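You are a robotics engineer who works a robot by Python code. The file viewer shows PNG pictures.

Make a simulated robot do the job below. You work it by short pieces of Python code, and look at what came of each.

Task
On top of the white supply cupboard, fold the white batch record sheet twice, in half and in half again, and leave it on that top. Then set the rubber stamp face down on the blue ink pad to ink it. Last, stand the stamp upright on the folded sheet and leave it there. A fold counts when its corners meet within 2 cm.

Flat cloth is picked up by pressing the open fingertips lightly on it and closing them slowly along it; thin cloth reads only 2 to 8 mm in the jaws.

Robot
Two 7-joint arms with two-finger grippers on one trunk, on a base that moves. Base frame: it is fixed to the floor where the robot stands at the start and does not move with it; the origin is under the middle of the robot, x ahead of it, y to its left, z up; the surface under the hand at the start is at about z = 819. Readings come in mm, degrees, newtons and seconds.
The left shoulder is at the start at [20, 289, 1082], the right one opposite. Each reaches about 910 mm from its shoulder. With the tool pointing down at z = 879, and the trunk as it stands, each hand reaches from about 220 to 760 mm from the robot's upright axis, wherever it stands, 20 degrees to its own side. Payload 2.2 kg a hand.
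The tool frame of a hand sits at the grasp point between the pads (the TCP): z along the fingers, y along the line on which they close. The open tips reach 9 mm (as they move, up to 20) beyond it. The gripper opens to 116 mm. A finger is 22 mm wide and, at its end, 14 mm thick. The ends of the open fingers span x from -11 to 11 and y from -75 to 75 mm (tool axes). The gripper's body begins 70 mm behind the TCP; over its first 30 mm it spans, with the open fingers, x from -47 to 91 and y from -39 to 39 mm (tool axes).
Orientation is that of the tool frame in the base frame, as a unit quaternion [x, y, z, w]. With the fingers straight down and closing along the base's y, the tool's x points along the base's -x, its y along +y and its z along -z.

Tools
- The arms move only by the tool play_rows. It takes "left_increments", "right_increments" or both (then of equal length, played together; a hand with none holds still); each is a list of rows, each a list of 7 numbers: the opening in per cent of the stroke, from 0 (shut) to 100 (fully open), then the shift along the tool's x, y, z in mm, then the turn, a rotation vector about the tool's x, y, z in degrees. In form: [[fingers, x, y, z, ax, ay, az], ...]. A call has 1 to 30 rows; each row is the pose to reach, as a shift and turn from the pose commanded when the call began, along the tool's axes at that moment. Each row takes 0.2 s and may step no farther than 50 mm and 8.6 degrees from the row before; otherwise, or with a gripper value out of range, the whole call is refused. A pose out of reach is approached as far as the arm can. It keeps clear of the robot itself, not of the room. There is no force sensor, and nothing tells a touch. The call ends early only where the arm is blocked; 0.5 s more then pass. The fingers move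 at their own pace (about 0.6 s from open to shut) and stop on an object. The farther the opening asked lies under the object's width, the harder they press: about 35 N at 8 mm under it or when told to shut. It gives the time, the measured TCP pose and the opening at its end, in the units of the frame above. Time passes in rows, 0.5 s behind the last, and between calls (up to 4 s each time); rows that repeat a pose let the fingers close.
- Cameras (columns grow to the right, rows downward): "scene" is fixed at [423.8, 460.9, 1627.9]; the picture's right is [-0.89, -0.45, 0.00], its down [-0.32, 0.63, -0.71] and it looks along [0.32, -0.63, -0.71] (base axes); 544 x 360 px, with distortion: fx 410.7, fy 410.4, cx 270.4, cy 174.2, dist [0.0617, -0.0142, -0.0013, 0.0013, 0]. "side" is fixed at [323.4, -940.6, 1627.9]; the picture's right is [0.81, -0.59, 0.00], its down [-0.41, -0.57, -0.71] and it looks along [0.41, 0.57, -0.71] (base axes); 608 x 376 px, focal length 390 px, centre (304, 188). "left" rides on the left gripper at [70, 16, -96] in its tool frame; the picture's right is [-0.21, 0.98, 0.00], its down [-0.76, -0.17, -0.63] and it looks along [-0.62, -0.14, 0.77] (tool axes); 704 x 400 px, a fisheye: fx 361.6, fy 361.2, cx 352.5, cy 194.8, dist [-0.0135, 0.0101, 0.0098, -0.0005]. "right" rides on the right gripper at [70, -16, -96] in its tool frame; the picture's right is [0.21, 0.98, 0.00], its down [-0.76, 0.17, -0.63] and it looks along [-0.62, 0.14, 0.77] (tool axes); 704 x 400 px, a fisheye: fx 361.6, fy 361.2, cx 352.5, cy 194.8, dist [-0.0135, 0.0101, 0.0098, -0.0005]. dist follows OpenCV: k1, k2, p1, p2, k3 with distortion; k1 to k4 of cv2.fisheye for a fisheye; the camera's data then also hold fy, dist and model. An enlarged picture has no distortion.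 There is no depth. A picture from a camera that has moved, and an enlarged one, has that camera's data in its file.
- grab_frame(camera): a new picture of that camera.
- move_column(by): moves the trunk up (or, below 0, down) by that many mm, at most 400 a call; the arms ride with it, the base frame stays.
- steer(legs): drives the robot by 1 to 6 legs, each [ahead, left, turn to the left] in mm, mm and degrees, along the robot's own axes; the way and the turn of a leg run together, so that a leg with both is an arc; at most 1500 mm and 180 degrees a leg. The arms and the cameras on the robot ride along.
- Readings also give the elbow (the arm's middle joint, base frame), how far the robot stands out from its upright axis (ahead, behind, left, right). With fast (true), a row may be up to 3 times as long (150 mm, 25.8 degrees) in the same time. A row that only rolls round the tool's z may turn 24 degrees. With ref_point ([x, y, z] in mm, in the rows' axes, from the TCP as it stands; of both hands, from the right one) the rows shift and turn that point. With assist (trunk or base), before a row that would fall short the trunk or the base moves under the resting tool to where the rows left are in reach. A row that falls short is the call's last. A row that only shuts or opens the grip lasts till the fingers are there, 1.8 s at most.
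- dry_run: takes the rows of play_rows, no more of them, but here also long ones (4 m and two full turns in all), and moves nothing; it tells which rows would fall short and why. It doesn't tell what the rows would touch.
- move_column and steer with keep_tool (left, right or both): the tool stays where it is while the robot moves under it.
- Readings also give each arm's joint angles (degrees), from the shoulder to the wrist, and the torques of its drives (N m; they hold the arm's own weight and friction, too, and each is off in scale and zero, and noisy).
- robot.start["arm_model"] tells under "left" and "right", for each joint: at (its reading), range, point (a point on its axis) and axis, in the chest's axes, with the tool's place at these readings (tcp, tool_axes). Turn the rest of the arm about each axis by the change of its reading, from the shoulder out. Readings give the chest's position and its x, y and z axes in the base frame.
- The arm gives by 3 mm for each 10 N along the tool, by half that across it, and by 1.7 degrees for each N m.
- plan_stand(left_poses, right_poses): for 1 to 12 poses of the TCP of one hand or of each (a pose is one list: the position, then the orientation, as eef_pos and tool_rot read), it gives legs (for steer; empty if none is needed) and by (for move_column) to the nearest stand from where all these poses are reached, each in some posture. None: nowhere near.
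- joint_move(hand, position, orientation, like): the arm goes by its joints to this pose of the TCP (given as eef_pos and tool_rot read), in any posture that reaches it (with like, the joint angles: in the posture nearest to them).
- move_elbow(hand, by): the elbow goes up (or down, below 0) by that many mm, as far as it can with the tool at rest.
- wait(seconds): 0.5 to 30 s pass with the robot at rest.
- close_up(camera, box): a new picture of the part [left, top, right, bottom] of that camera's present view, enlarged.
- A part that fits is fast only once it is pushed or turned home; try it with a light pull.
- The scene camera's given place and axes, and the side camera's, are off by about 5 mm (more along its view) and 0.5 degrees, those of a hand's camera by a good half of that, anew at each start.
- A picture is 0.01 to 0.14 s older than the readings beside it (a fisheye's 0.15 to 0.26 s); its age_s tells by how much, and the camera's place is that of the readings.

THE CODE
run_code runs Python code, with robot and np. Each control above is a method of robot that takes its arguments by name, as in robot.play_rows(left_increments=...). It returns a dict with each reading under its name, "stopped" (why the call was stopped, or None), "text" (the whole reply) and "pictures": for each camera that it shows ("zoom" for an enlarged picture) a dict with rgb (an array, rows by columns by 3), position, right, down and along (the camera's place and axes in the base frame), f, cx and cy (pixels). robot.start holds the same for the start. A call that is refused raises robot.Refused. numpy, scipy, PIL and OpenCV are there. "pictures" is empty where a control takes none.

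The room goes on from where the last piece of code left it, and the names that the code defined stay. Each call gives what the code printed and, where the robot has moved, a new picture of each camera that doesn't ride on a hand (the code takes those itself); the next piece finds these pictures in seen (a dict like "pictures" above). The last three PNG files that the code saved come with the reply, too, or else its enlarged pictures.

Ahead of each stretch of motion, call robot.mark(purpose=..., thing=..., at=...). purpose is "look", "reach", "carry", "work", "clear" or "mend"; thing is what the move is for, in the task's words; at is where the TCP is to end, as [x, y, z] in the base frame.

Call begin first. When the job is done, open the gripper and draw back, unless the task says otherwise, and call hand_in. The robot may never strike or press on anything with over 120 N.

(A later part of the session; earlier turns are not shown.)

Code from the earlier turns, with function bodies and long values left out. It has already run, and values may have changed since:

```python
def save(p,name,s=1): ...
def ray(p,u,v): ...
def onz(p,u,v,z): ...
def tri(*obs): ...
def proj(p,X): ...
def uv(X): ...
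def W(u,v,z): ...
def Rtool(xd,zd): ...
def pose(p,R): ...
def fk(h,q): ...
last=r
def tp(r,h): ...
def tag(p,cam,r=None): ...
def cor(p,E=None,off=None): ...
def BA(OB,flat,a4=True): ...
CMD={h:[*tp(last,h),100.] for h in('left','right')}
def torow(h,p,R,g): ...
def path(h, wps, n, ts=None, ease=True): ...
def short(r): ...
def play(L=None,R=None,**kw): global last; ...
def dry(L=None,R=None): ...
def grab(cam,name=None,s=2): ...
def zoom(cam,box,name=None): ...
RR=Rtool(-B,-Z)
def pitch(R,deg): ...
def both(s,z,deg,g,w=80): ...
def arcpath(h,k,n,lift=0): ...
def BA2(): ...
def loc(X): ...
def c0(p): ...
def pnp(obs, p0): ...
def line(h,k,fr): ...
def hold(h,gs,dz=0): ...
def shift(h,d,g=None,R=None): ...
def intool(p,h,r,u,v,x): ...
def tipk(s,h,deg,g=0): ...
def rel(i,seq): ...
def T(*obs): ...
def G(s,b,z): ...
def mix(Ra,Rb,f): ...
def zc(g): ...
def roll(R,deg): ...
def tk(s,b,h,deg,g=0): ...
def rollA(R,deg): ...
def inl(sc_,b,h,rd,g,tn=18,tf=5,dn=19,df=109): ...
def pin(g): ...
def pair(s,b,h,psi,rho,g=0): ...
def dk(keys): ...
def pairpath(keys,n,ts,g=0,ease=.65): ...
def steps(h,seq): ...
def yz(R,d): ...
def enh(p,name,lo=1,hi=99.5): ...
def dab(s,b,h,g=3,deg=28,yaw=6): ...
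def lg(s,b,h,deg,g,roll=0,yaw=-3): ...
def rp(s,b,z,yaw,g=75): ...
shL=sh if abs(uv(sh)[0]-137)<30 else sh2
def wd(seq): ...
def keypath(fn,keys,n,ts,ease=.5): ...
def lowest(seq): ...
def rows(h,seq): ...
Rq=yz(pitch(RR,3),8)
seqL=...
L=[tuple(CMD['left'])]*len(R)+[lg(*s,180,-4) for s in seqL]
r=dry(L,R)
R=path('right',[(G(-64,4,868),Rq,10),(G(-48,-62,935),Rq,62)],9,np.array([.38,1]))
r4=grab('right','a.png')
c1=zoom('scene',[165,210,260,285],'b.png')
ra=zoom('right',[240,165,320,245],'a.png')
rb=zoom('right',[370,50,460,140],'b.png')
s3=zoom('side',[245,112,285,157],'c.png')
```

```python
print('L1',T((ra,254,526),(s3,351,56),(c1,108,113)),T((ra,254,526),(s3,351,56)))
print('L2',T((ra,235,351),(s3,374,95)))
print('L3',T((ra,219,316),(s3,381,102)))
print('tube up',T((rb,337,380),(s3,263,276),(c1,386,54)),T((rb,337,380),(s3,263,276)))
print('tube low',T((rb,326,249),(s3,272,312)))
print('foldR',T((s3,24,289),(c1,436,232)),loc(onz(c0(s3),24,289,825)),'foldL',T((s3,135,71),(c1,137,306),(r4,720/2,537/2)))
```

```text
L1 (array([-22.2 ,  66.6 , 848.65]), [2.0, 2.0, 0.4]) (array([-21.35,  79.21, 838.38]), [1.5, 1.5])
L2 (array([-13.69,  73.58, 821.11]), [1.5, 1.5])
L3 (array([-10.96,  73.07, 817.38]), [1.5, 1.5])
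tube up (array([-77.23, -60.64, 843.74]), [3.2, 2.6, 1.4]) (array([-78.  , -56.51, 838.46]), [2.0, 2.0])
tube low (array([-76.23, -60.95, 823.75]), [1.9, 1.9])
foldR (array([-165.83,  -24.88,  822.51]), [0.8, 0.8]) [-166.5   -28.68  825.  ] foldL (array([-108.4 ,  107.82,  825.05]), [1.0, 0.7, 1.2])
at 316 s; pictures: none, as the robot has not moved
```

```python
robot.mark(purpose='mend',thing='batch record sheet',at=[float(x) for x in lg(-250,25,38,72,3,180,-4)[0]])
r=robot.move_elbow(hand='left',by=150);last=r;short(r);print(uv(r['left_elbow']))
L=path('left',[lg(-205,35,58,68,12,180,-4),lg(-250,25,40,74,3,180,-4)],15,np.array([1,2]))
R=path('right',[rp(-72,-5,915,-45,75),rp(-84,16,880,-23.7,75),rp(-86,17.5,837,-23.7,75)],15,np.array([1,1.7,2.7]))
print(wd(L),steps('left',L),steps('right',R))
r=dry(L,R)
dry([L[5],L[10],L[-1],lg(-252,25,16,72,3,180,-4),lg(-248,25,0,70,3,180,-4),lg(-240,25,-10,70,3,180,-4)],[R[8],R[-1],rp(-150,20,836,-12),rp(-212,21,836,-4),rp(-212,21,836,-4),rp(-212,21,836,-4)])
```

```text
left [712.   89.7 898.1] err [-0.95 -0.99  0.75] rot err [-0.15 -0.   -0.08] gap 26.2 q [122.8, 26.5, 44.0, 140.4, 24.0, 69.5, 35.9] tq [19.67, 0.37, 7.78, -1.05, -0.65, 0.59, 0.03]
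right [806.6 -73.3 937.9] err [-2.31 -0.71  2.9 ] rot err [ 0.14 -0.04 -0.07] gap 70.3 q [110.6, -1.4, 66.0, 60.1, -62.3, -78.8, -34.7] tq [31.19, 3.94, 7.11, -5.85, -0.24, 0.08, -0.05]
stopped None clock 317.2 chest [232.7, 71.0, 1071.4]
[ 404.26  643.73 1233.7 ]
[303, 301, 299, 296, 293, 290, 288, 285, 282, 279, 275, 273, 270, 269, 268] (np.float64(8.0), np.float64(1.9)) (np.float64(16.2), np.float64(8.4))
left hand would fall short: row 10, 11, 12, 13, 14, 15 (row 10: joint 4 at its end (1 is at the shoulder); short by 9.0 mm and 1.0 degrees; the last pose is in reach with the trunk moved by 50.0 mm; with assist the robot looks for a place from which the rows are in reach)
left hand would fall short: row 2, 3, 4 (row 2: joint 4 at its end (1 is at the shoulder); short by 22.0 mm and 4.0 degrees; another posture of the arm reaches the last pose; with assist the robot looks for a place from which the rows are in reach)
at 317 s; pictures: scene, side
```

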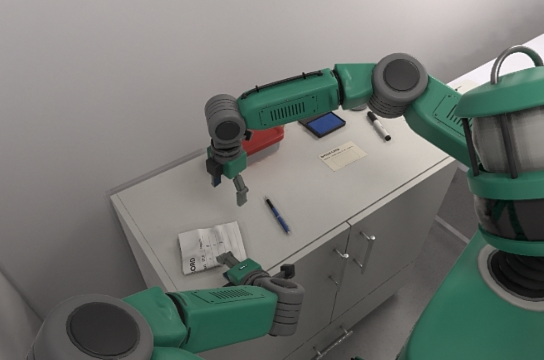

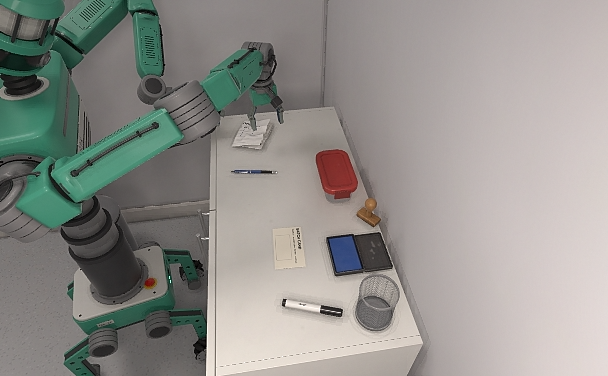

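```python
ps=grab('scene','s.png'); pd=grab('side','d.png'); pr=grab('right','r.png')
```

```text
at 317 s; pictures: s.png, d.png, r.png
```

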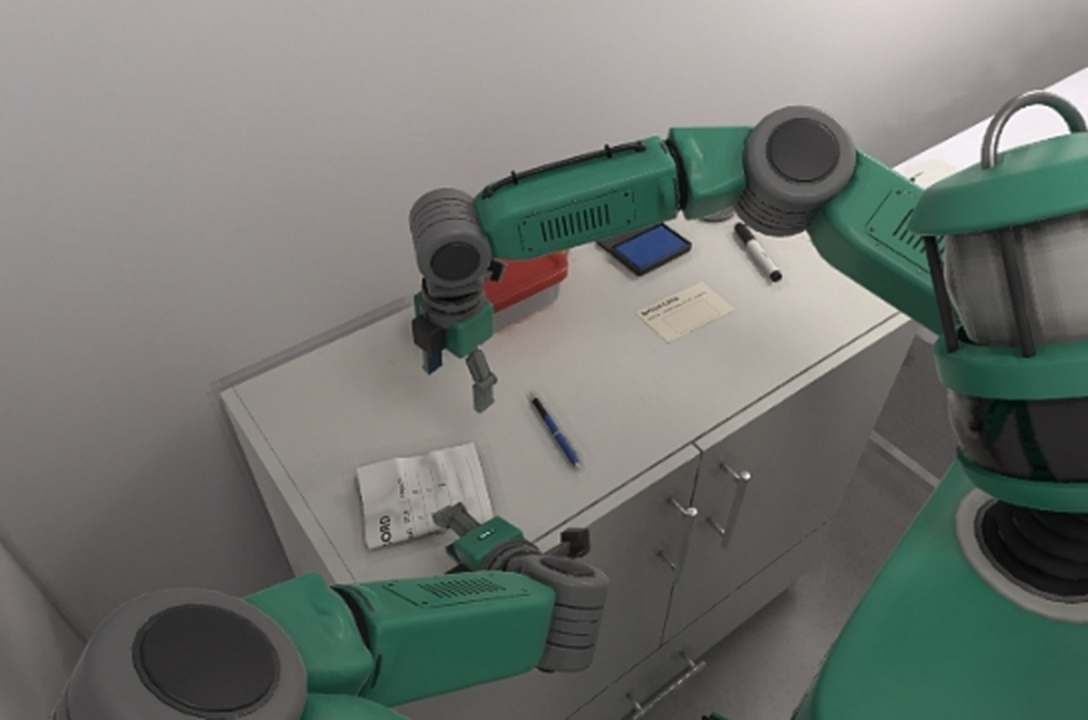

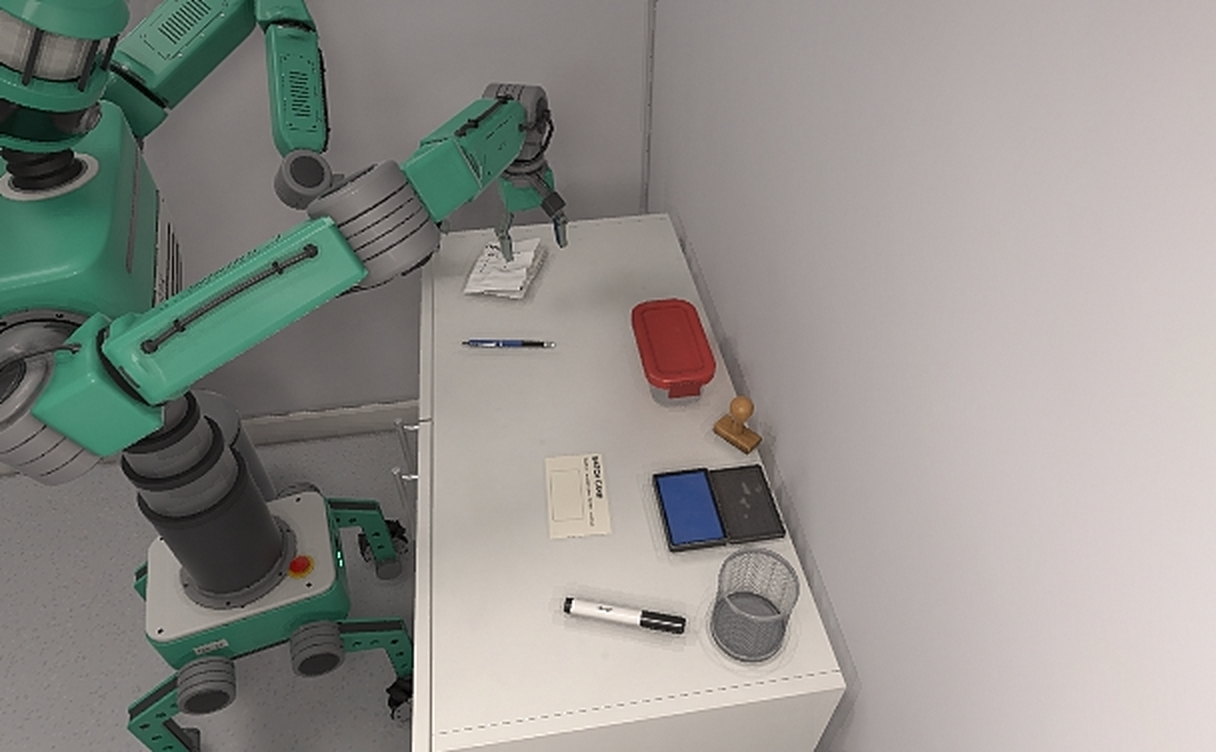

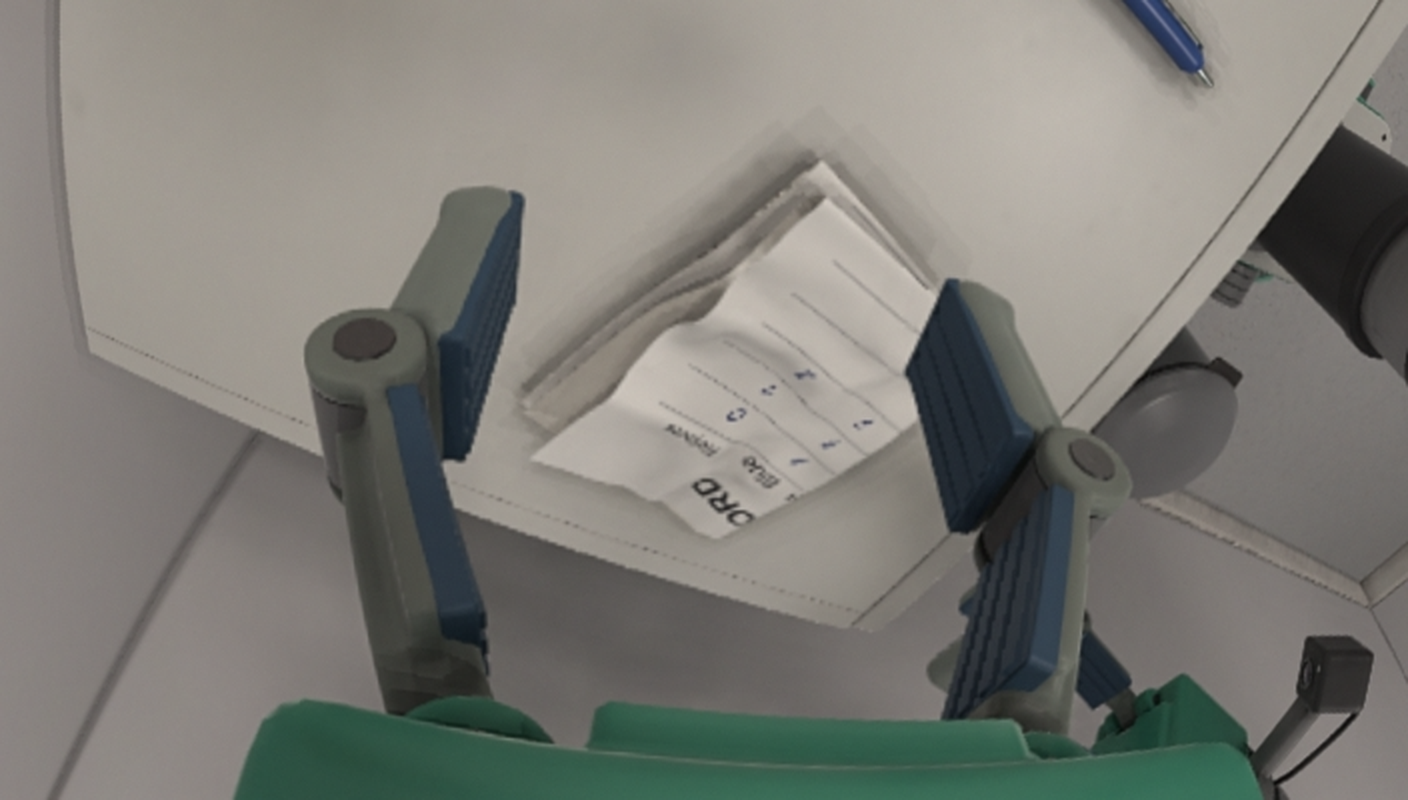

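```python
zs=zoom('scene',[170,210,260,282],'z1.png')
zd=zoom('side',[225,110,285,156],'z2.png')
pl=grab('left','l.png')
```

```text
at 317 s; pictures: z1.png, z2.png, l.png
```

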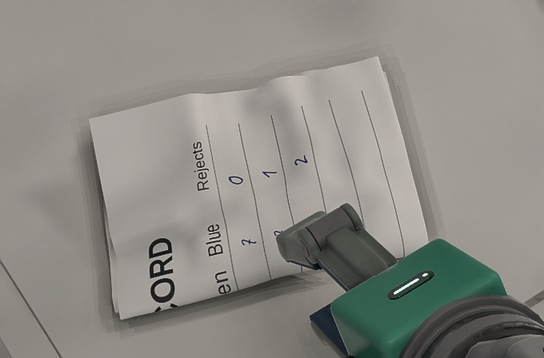

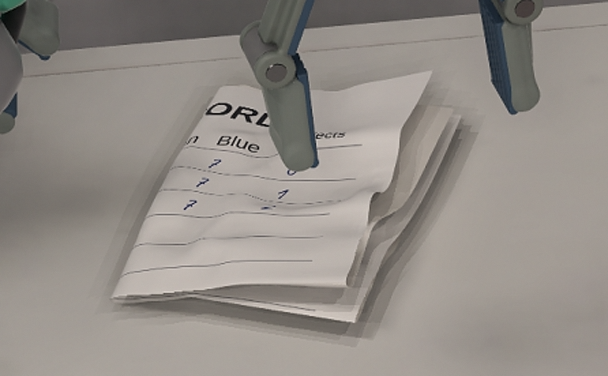

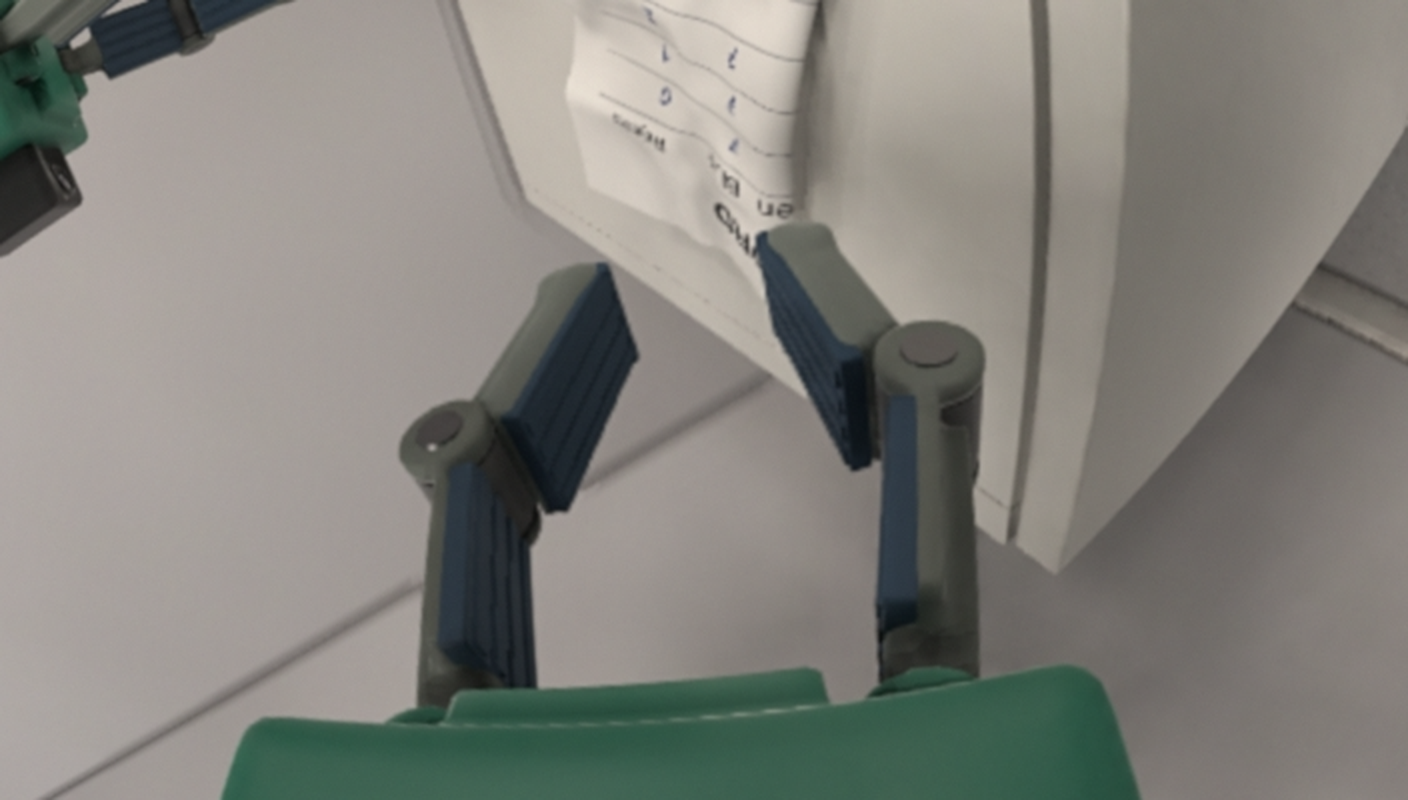

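```python
print(shL, uv(shL), last['chest position'])
for b in (0,10):
  for yaw in (-4,4):
    keys=[(-215,35,66,64,20,180,-4),(-255,b+8,52,74,8,180,yaw),(-262,b,36,78,0,180,yaw)]
    sq=[lg(*k) for k in keys]+[lg(-258,b,17,80,0,180,yaw),lg(-246,b,-8,82,0,180,yaw)]
    print(b,yaw,wd(sq))
```

```text
[ 319.75  346.4  1080.69] [ 140.26  450.07 1080.69] [232.7, 71.0, 1071.4]
0 -4 [275, 264, 278, 298, 327]
0 4 [275, 278, 293, 311, 340]
10 -4 [275, 260, 274, 294, 324]
10 4 [275, 273, 288, 307, 336]
at 317 s; pictures: none, as the robot has not moved
```

```python
k0=(-184,50,68,57,24,180,-4)
for pf,yw in((80,4),(78,8),(84,0)):
    keys=[k0,(-200,18,62,68,16,180,0),(-230,4,52,pf-3,6,180,yw),(-260,0,40,pf,0,180,yw)]
    Ls=keypath(lg,keys,14,[0,1,2,3])
    Lp=keypath(lg,[keys[-1],(-257,0,17,pf+1,0,180,yw),(-246,0,-8,pf+2,0,180,yw)],6,[0,1,2])
    print(pf,yw,wd(Ls+Lp),lowest(Ls+Lp),steps('left',Ls+Lp))
    dry(L=Ls+Lp)
```

```text
80 4 [303, 301, 300, 299, 299, 299, 300, 301, 301, 300, 299, 298, 297, 295, 299, 306, 314, 324, 333, 340] [117, 116, 114, 111, 108, 105, None, None, None, None, None, None, None, None, None, None, None, None, None, None] (np.float64(10.6), np.float64(3.1))
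every row is in reach
78 8 [303, 301, 300, 299, 299, 300, 304, 307, 307, 305, 304, 303, 302, 301, 304, 311, 318, 327, 337, 343] [117, 115, 113, 111, 108, 105, None, None, None, None, None, None, None, None, None, None, None, None, None, None] (np.float64(10.6), np.float64(3.5))
every row is in reach
84 0 [303, 302, 301, 300, 299, 298, 298, 300, 300, 300, 299, 298, 297, 296, 301, 308, 317, 326, 336, 343] [117, 116, 114, 111, 108, 104, None, None, None, None, None, None, None, None, None, None, None, None, None, None] (np.float64(10.6), np.float64(4.2))
left hand would fall short: row 14, 15, 16, 17, 18, 19, 20 (row 14: the arm would meet the robot's body; short by 7.0 mm and 0.0 degrees; another posture of the arm reaches the last pose; with assist the robot looks for a place from which the rows are in reach)
at 317 s; pictures: scene, side
```

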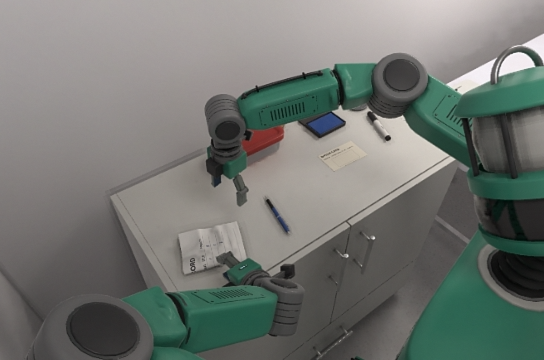

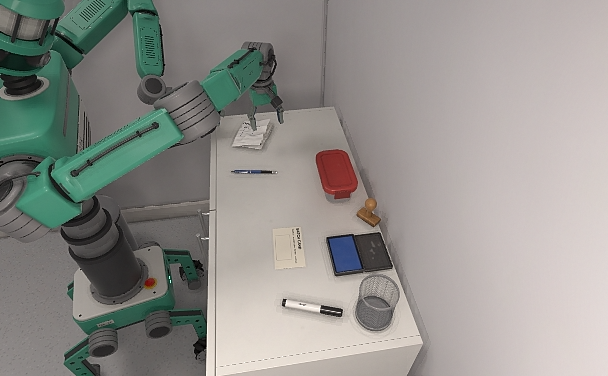

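```python
keys=[k0,(-200,18,62,68,16,180,0),(-230,4,54,76,6,180,5),(-258,0,44,79,0,180,5)]
Ls=keypath(lg,keys,16,[0,1,2,3])
Rs=path('right',[rp(-72,-5,915,-45),rp(-84,16,880,-23.7),rp(-86,17.5,836.4,-23.7)],16)
print(steps('left',Ls),steps('right',Rs))
r=dry(Ls,Rs)
if 'every row is in reach' in r['text']:
    robot.mark(purpose='reach',thing='batch record sheet',at=[float(x) for x in Rs[-1][0]])
    r=play(Ls,Rs)
    print(uv(r['left_elbow']) if 'left_elbow' in r else [k for k in r if 'elbow' in k])
    pr=grab('right','r.png');pl=grab('left','l.png');zs=zoom('scene',[165,205,275,295],'z1.png')
```

```text
(np.float64(8.9), np.float64(2.6)) (np.float64(17.6), np.float64(5.5))
every row is in reach
left [621.4  71.3 867. ] err [-0.39 -0.62  0.37] rot err [0.25 0.28 0.24] gap 0.0 q [112.4, -12.0, 37.2, 142.5, 28.4, 115.8, 75.2] tq [17.27, 5.86, 4.77, 1.68, -0.3, 1.22, 0.03]
right [805.   16.3 838.8] err [0.19 0.87 2.4 ] rot err [-0.05 -0.11 -0.09] gap 85.0 q [97.8, -14.0, 68.3, 47.2, -68.3, -78.2, -90.4] tq [30.19, 3.39, 5.64, -3.46, -0.09, 0.12, -0.02]
stopped None clock 320.9 chest [231.8, 71.0, 1068.7]
[ 488.28  415.73 1182.5 ]
at 321 s; pictures: scene, side, r.png, l.png, z1.png
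```

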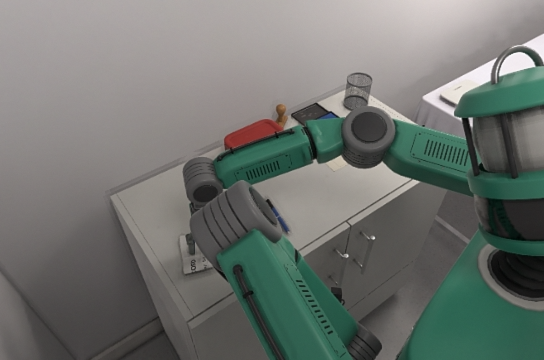

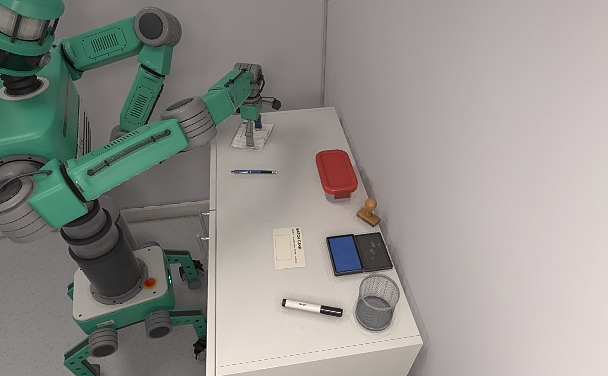

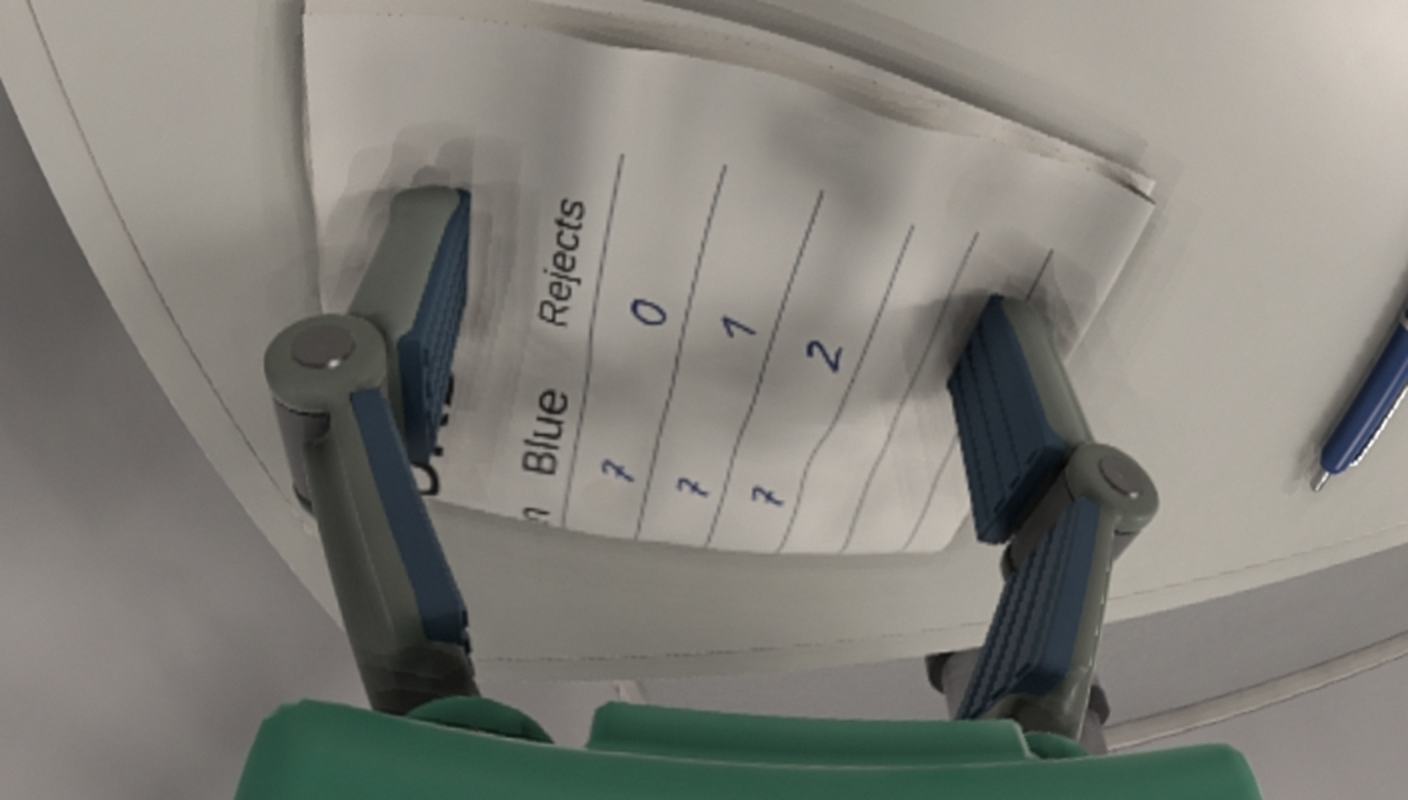

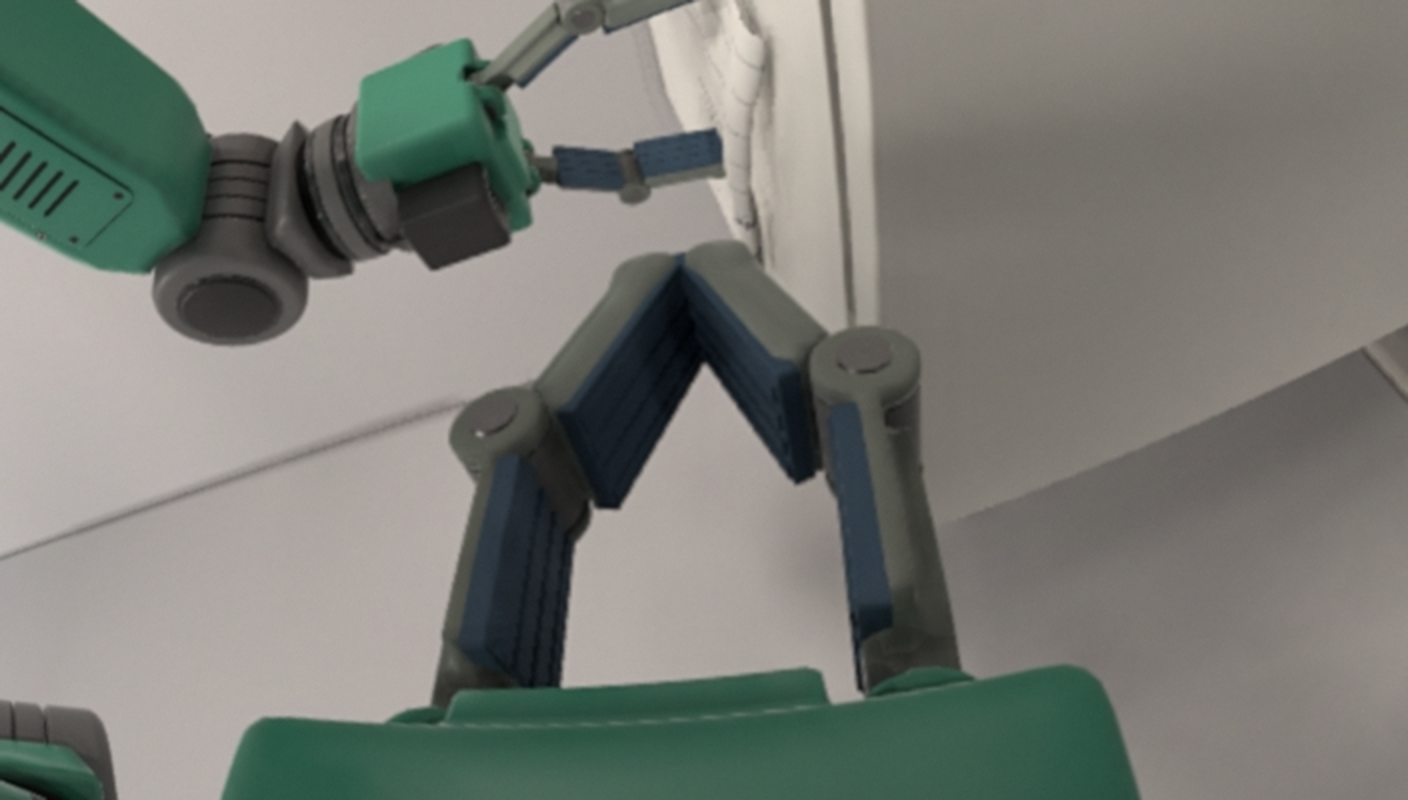

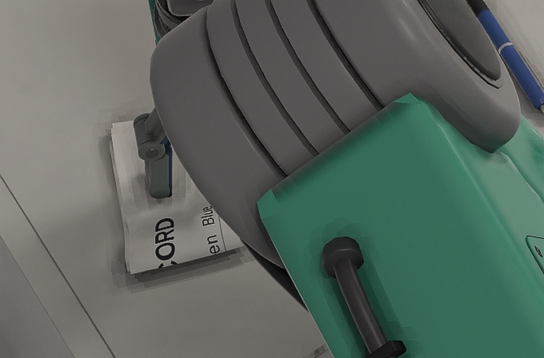

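```python
p=c0(pr)
for nm,(u,v),z in [('door',(520,681),819),('door',(800,667),819),('door',(1200,597),819),('door',(1400,549),819),('gap',(520,659),819),('gap',(900,630),819),('fold',(450,506),826),('fold',(700,548),826),('foldR',(942,550),824),('L1',(303,15),828),('tube',(1155,203),828)]:
    print(nm,loc(onz(p,u/2,v/2,z)))
print(loc(tp(last,'right')[0]))
Rs=keypath(rp,[(-86,17.5,836.4,-23.7),(-90,17,835.4,-23.2),(-213.5,1,835.4,-4)],14,[0,.12,1])
print(steps('right',Rs));dry(R=Rs)
```

```text
door [-219.33  110.5   819.  ]
door [-224.42   19.97  819.  ]
door [-232.76 -118.42  819.  ]
door [-247.72 -229.01  819.  ]
gap [-204.85  104.15  819.  ]
gap [-210.52  -10.94  819.  ]
fold [-126.21   86.67  826.  ]
fold [-149.77   35.21  826.  ]
foldR [-166.99  -20.42  824.  ]
L1 [-23.09  66.78 828.  ]
tube [-79.13 -57.51 828.  ]
[-86.16  18.37 838.8 ]
(np.float64(14.6), np.float64(2.3))
every row is in reach
at 321 s; pictures: scene, side
```

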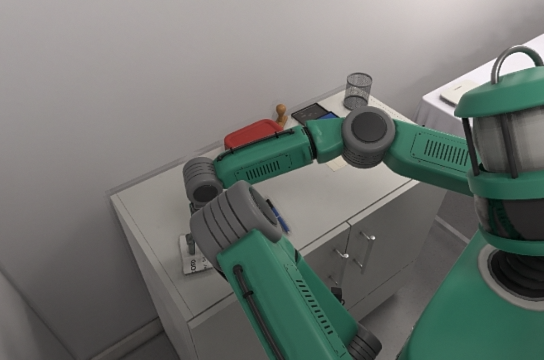

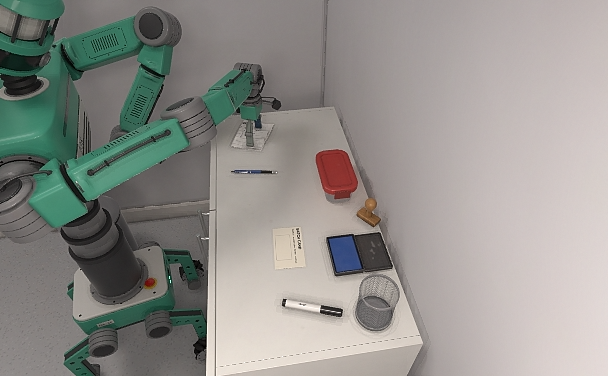

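```python
def plane_of(p,a,b):
    o,d1=ray(p,a[0]/2,a[1]/2);_,d2=ray(p,b[0]/2,b[1]/2);n=np.cross(d1,d2);return o,n/np.linalg.norm(n)
def hit(p,px,pln):
    o,d=ray(p,px[0]/2,px[1]/2);return o+d*((pln[0]-o)@pln[1])/(d@pln[1])
PD=plane_of(c0(pr),(520,681),(1200,597));PG=plane_of(c0(pr),(520,659),(900,630))
for px in [(867,20),(873,150),(878,300)]: print('door',loc(hit(c0(pl),px,PD)))
for px in [(826,20),(840,150),(850,300)]: print('gap',loc(hit(c0(pl),px,PG)))
zl=zoom('left',[330,0,470,170],'z1.png')
```

```text
door [-228.27  -36.68  818.83]
door [-225.5    -5.41  819.33]
door [-222.32   40.13  819.61]
gap [-208.39  -32.02  820.83]
gap [-206.57    2.82  820.89]
gap [-203.3    53.58  821.34]
at 321 s; pictures: z1.png
```

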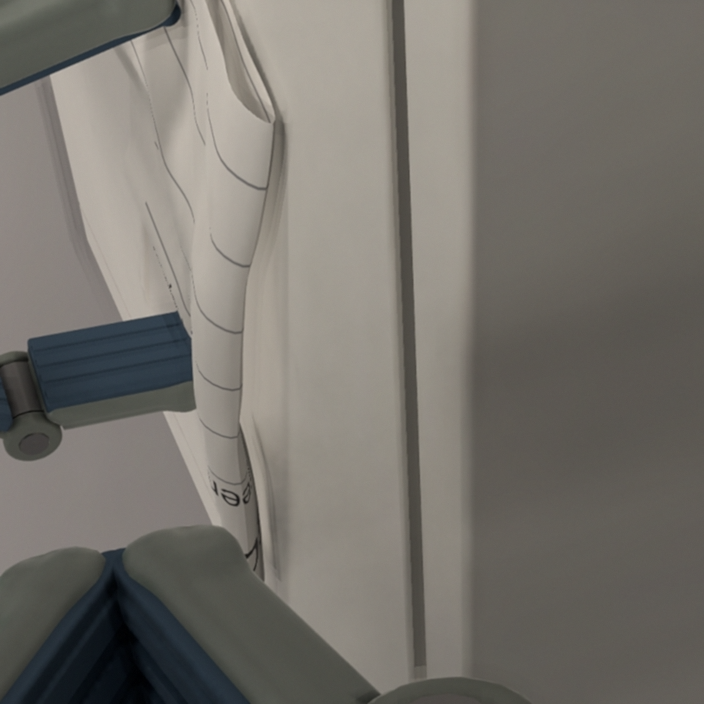

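```python
Rs=keypath(rp,[(-86,17.5,836.4,-23.7),(-90,16.5,835.4,-23.2),(-207.4,-20,835.4,-4)],13,[0,.12,1])
print(steps('right',Rs));r=dry(R=Rs)
if 'every row is in reach' in r['text']:
    robot.mark(purpose='work',thing='batch record sheet',at=[float(x) for x in Rs[-1][0]])
    r=play(R=Rs)
    pr=grab('right','r.png');pl=grab('left','l.png');zd=zoom('side',[190,105,280,175],'z1.png')
```

```text
(np.float64(15.5), np.float64(2.5))
every row is in reach
left [621.2  70.8 867. ] err [-0.59 -1.12  0.37] rot err [0.25 0.28 0.24] gap 0.0 q [112.4, -11.9, 37.3, 142.5, 28.4, 115.7, 75.1] tq [17.24, 5.49, 4.86, 2.24, -0.27, 1.24, 0.08]
right [674.9  27.  837.5] err [-3.48 -1.09  2.1 ] rot err [ 0.28 -0.3   0.06] gap 85.4 q [105.2, -2.5, 69.0, 86.6, -72.9, -69.7, -84.3] tq [26.24, 3.24, 8.14, -3.12, -0.01, 0.06, -0.05]
stopped None clock 323.8 chest [231.3, 70.5, 1068.2]
at 324 s; pictures: scene, side, r.png, l.png, z1.png
```

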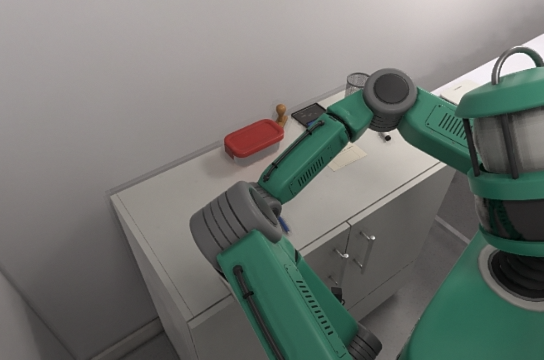

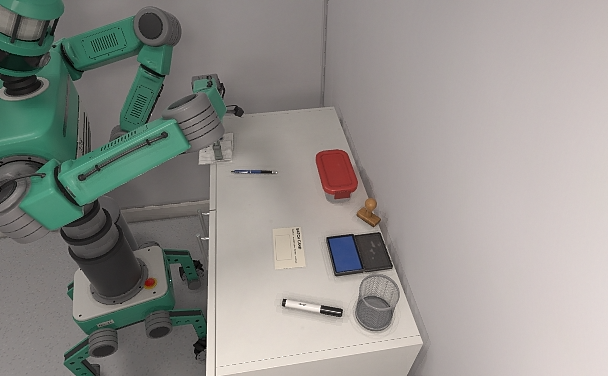

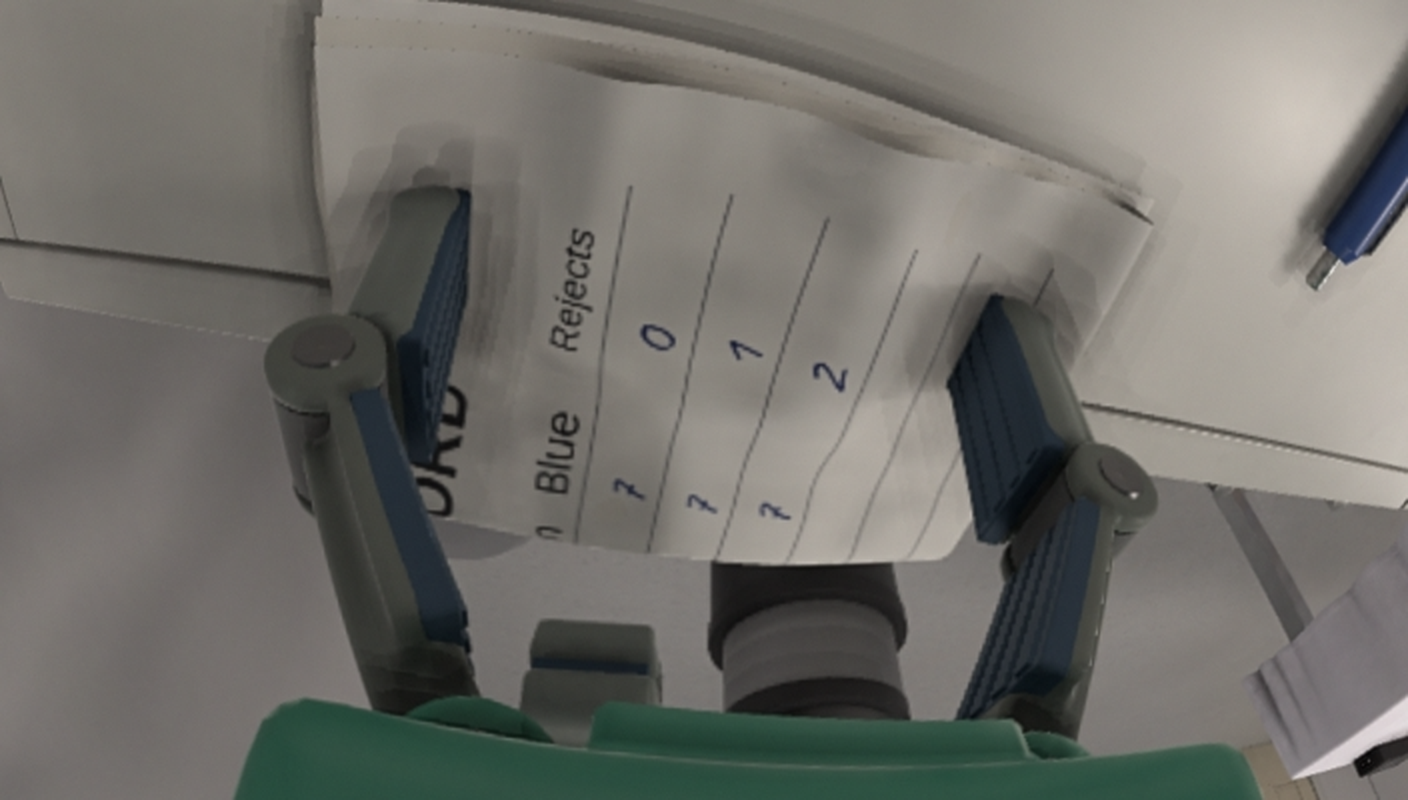

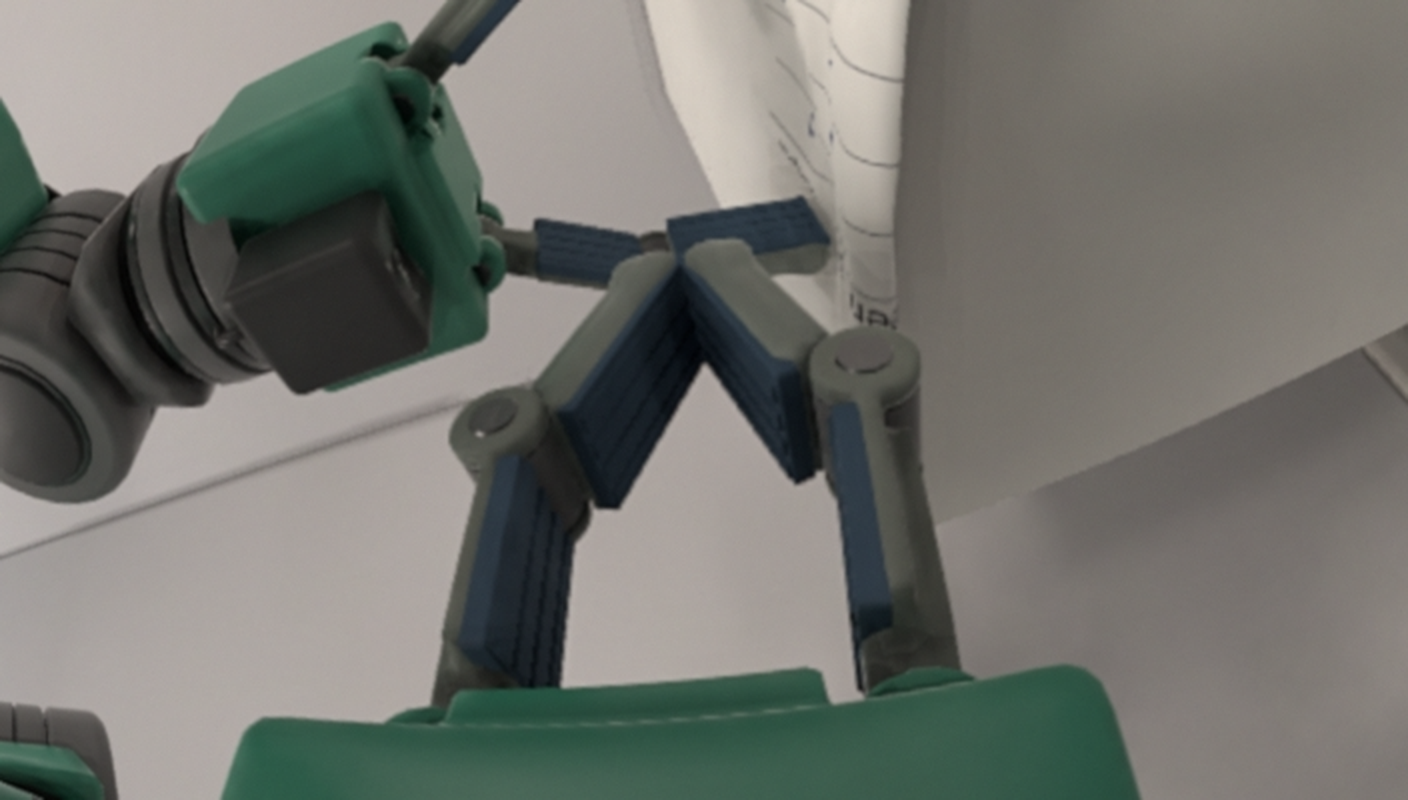

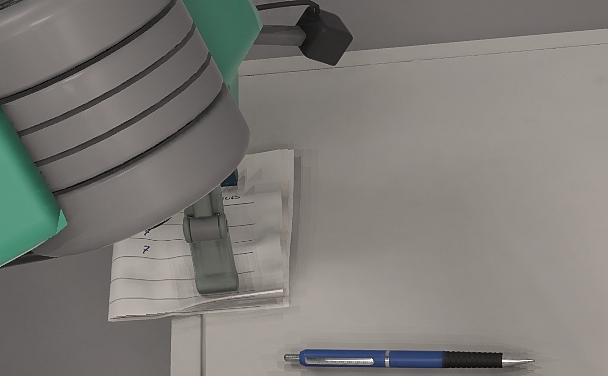

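```python
p=c0(pr)
print('tcp',loc(tp(last,'right')[0]))
for nm,(u,v),z in [('door',(10,298),819),('door',(260,335),819),('door',(1200,482),819),('door',(1400,507),819),('gap',(30,243),821),('gap',(320,278),821),('gap',(1090,404),821),('gap',(1400,468),821),('fold',(450,521),826),('fold',(700,560),826),('foldR',(945,558),824),('L1',(315,47),828),('tube',(1153,222),828)]:
    print(nm,loc(onz(p,u/2,v/2,z)))
PF=plane_of(p,(450,521),(850,562))
for px in [(885,20),(880,160),(875,280)]: print('fold',loc(hit(c0(pl),px,PF)))
Pl,Rl=tp(last,'left');print('ltip',loc(Pl+Rl.apply([0,0,19])))
```

```text
tcp [-210.19  -22.36  837.5 ]
door [-230.63  158.54  819.  ]
door [-233.6    74.88  819.  ]
door [-246.68 -151.47  819.  ]
door [-251.77 -267.33  819.  ]
gap [-212.81  138.06  821.  ]
gap [-216.84   55.64  821.  ]
gap [-225.04 -100.04  821.  ]
gap [-232.69 -240.31  821.  ]
fold [-275.58   33.42  826.  ]
fold [-278.85  -24.28  826.  ]
foldR [-274.27  -83.38  824.  ]
L1 [-171.27   47.2   828.  ]
tube [-180.18  -87.98  828.  ]
fold [-267.98  -49.73  831.74]
fold [-265.65  -25.97  833.63]
fold [-263.6    -0.89  835.31]
ltip [-258.14   -1.18  863.26]
at 324 s; pictures: none, as the robot has not moved
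```

```python
print('pen end',loc(onz(p,1315/2,288/2,824)), 'raw',loc(onz(pr,1315/2,288/2,824)), pr.get('age_s'))
q=c0(zd)
for nm,(u,v),z in [('door',(172,330),819),('door',(171,372),819),('gap',(203,330),821),('gap',(203,372),821),('pen',(284,357),824),('fingerL',(197,291),825),('fingerR',(240,289),825),('foldR',(108,320),826),('open',(289,304),822),('L4',(293,149),821)]:
    print(nm,loc(onz(q,u,v,z)))
pr2=grab('right');p2=c0(pr2);print(loc(p['position']),loc(p2['position']),loc(pr2['position']))
print(np.abs(pr2['rgb'].astype(float)-pr['rgb']).mean())
save(pr2,'r.png',2)
```

```text
pen end [-184.46 -141.97  824.  ] raw [-176.94 -157.48  824.  ] 0.17
door [-238.92 -104.21  819.  ]
door [-241.39 -139.97  819.  ]
gap [-221.37 -110.48  821.  ]
gap [-223.65 -146.19  821.  ]
pen [-178.06 -147.1   824.  ]
fingerL [-222.24  -79.99  825.  ]
fingerR [-197.69  -83.72  825.  ]
foldR [-273.47  -95.62  826.  ]
open [-171.14  -99.81  822.  ]
L4 [-154.88   50.04  821.  ]
[-147.44   -8.44  926.49] [-147.44   -8.44  926.49] [-138.23  -10.77  935.8 ]
6.721336410984849
at 324 s; pictures: r.png
```

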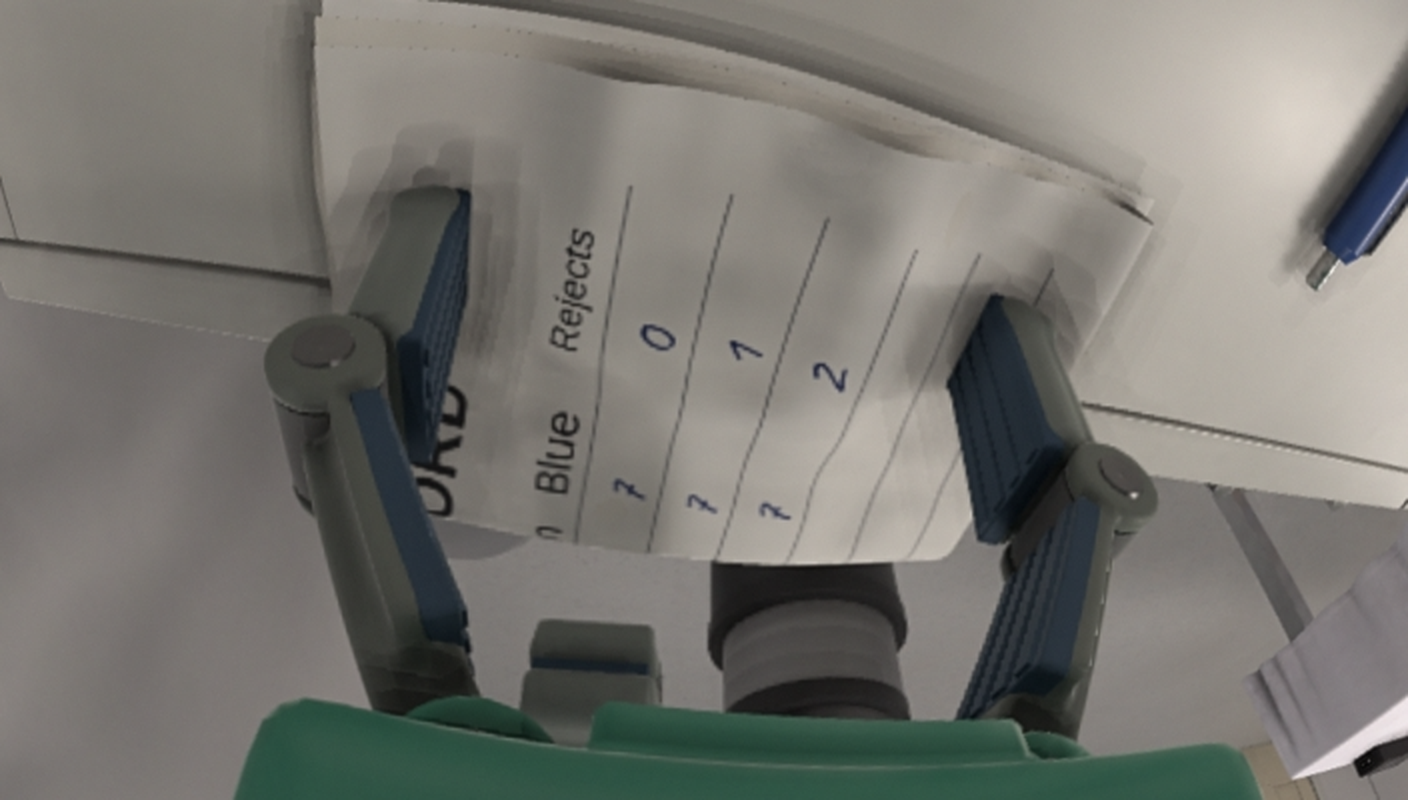

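```python
zr=zoom('right',[230,130,500,290])
im=zr['rgb'].astype(float);g=im.mean(2);lo,hi=np.percentile(g,[25,99.5]);e=np.clip((im-lo)/(hi-lo),0,1)*255
from PIL import Image,ImageDraw
I=Image.fromarray(e.astype(np.uint8)).resize((im.shape[1]*2,im.shape[0]*2),Image.LANCZOS);d=ImageDraw.Draw(I)
q=c0(zr)
for ds,col in((0,'red'),(-15,'yellow'),(15,'cyan')):
    pts=[G(-238+0.065*b+ds,b,826) for b in np.linspace(-90,50,8)]
    d.line([tuple(x*2) for x in proj(q,pts)],fill=col)
I.save('z1.png')
zl=zoom('left',[370,0,490,170],'z2.png')
zd=zoom('side',[195,130,245,170],'z3.png')
```

```text
at 324 s; pictures: z1.png, z2.png, z3.png
```

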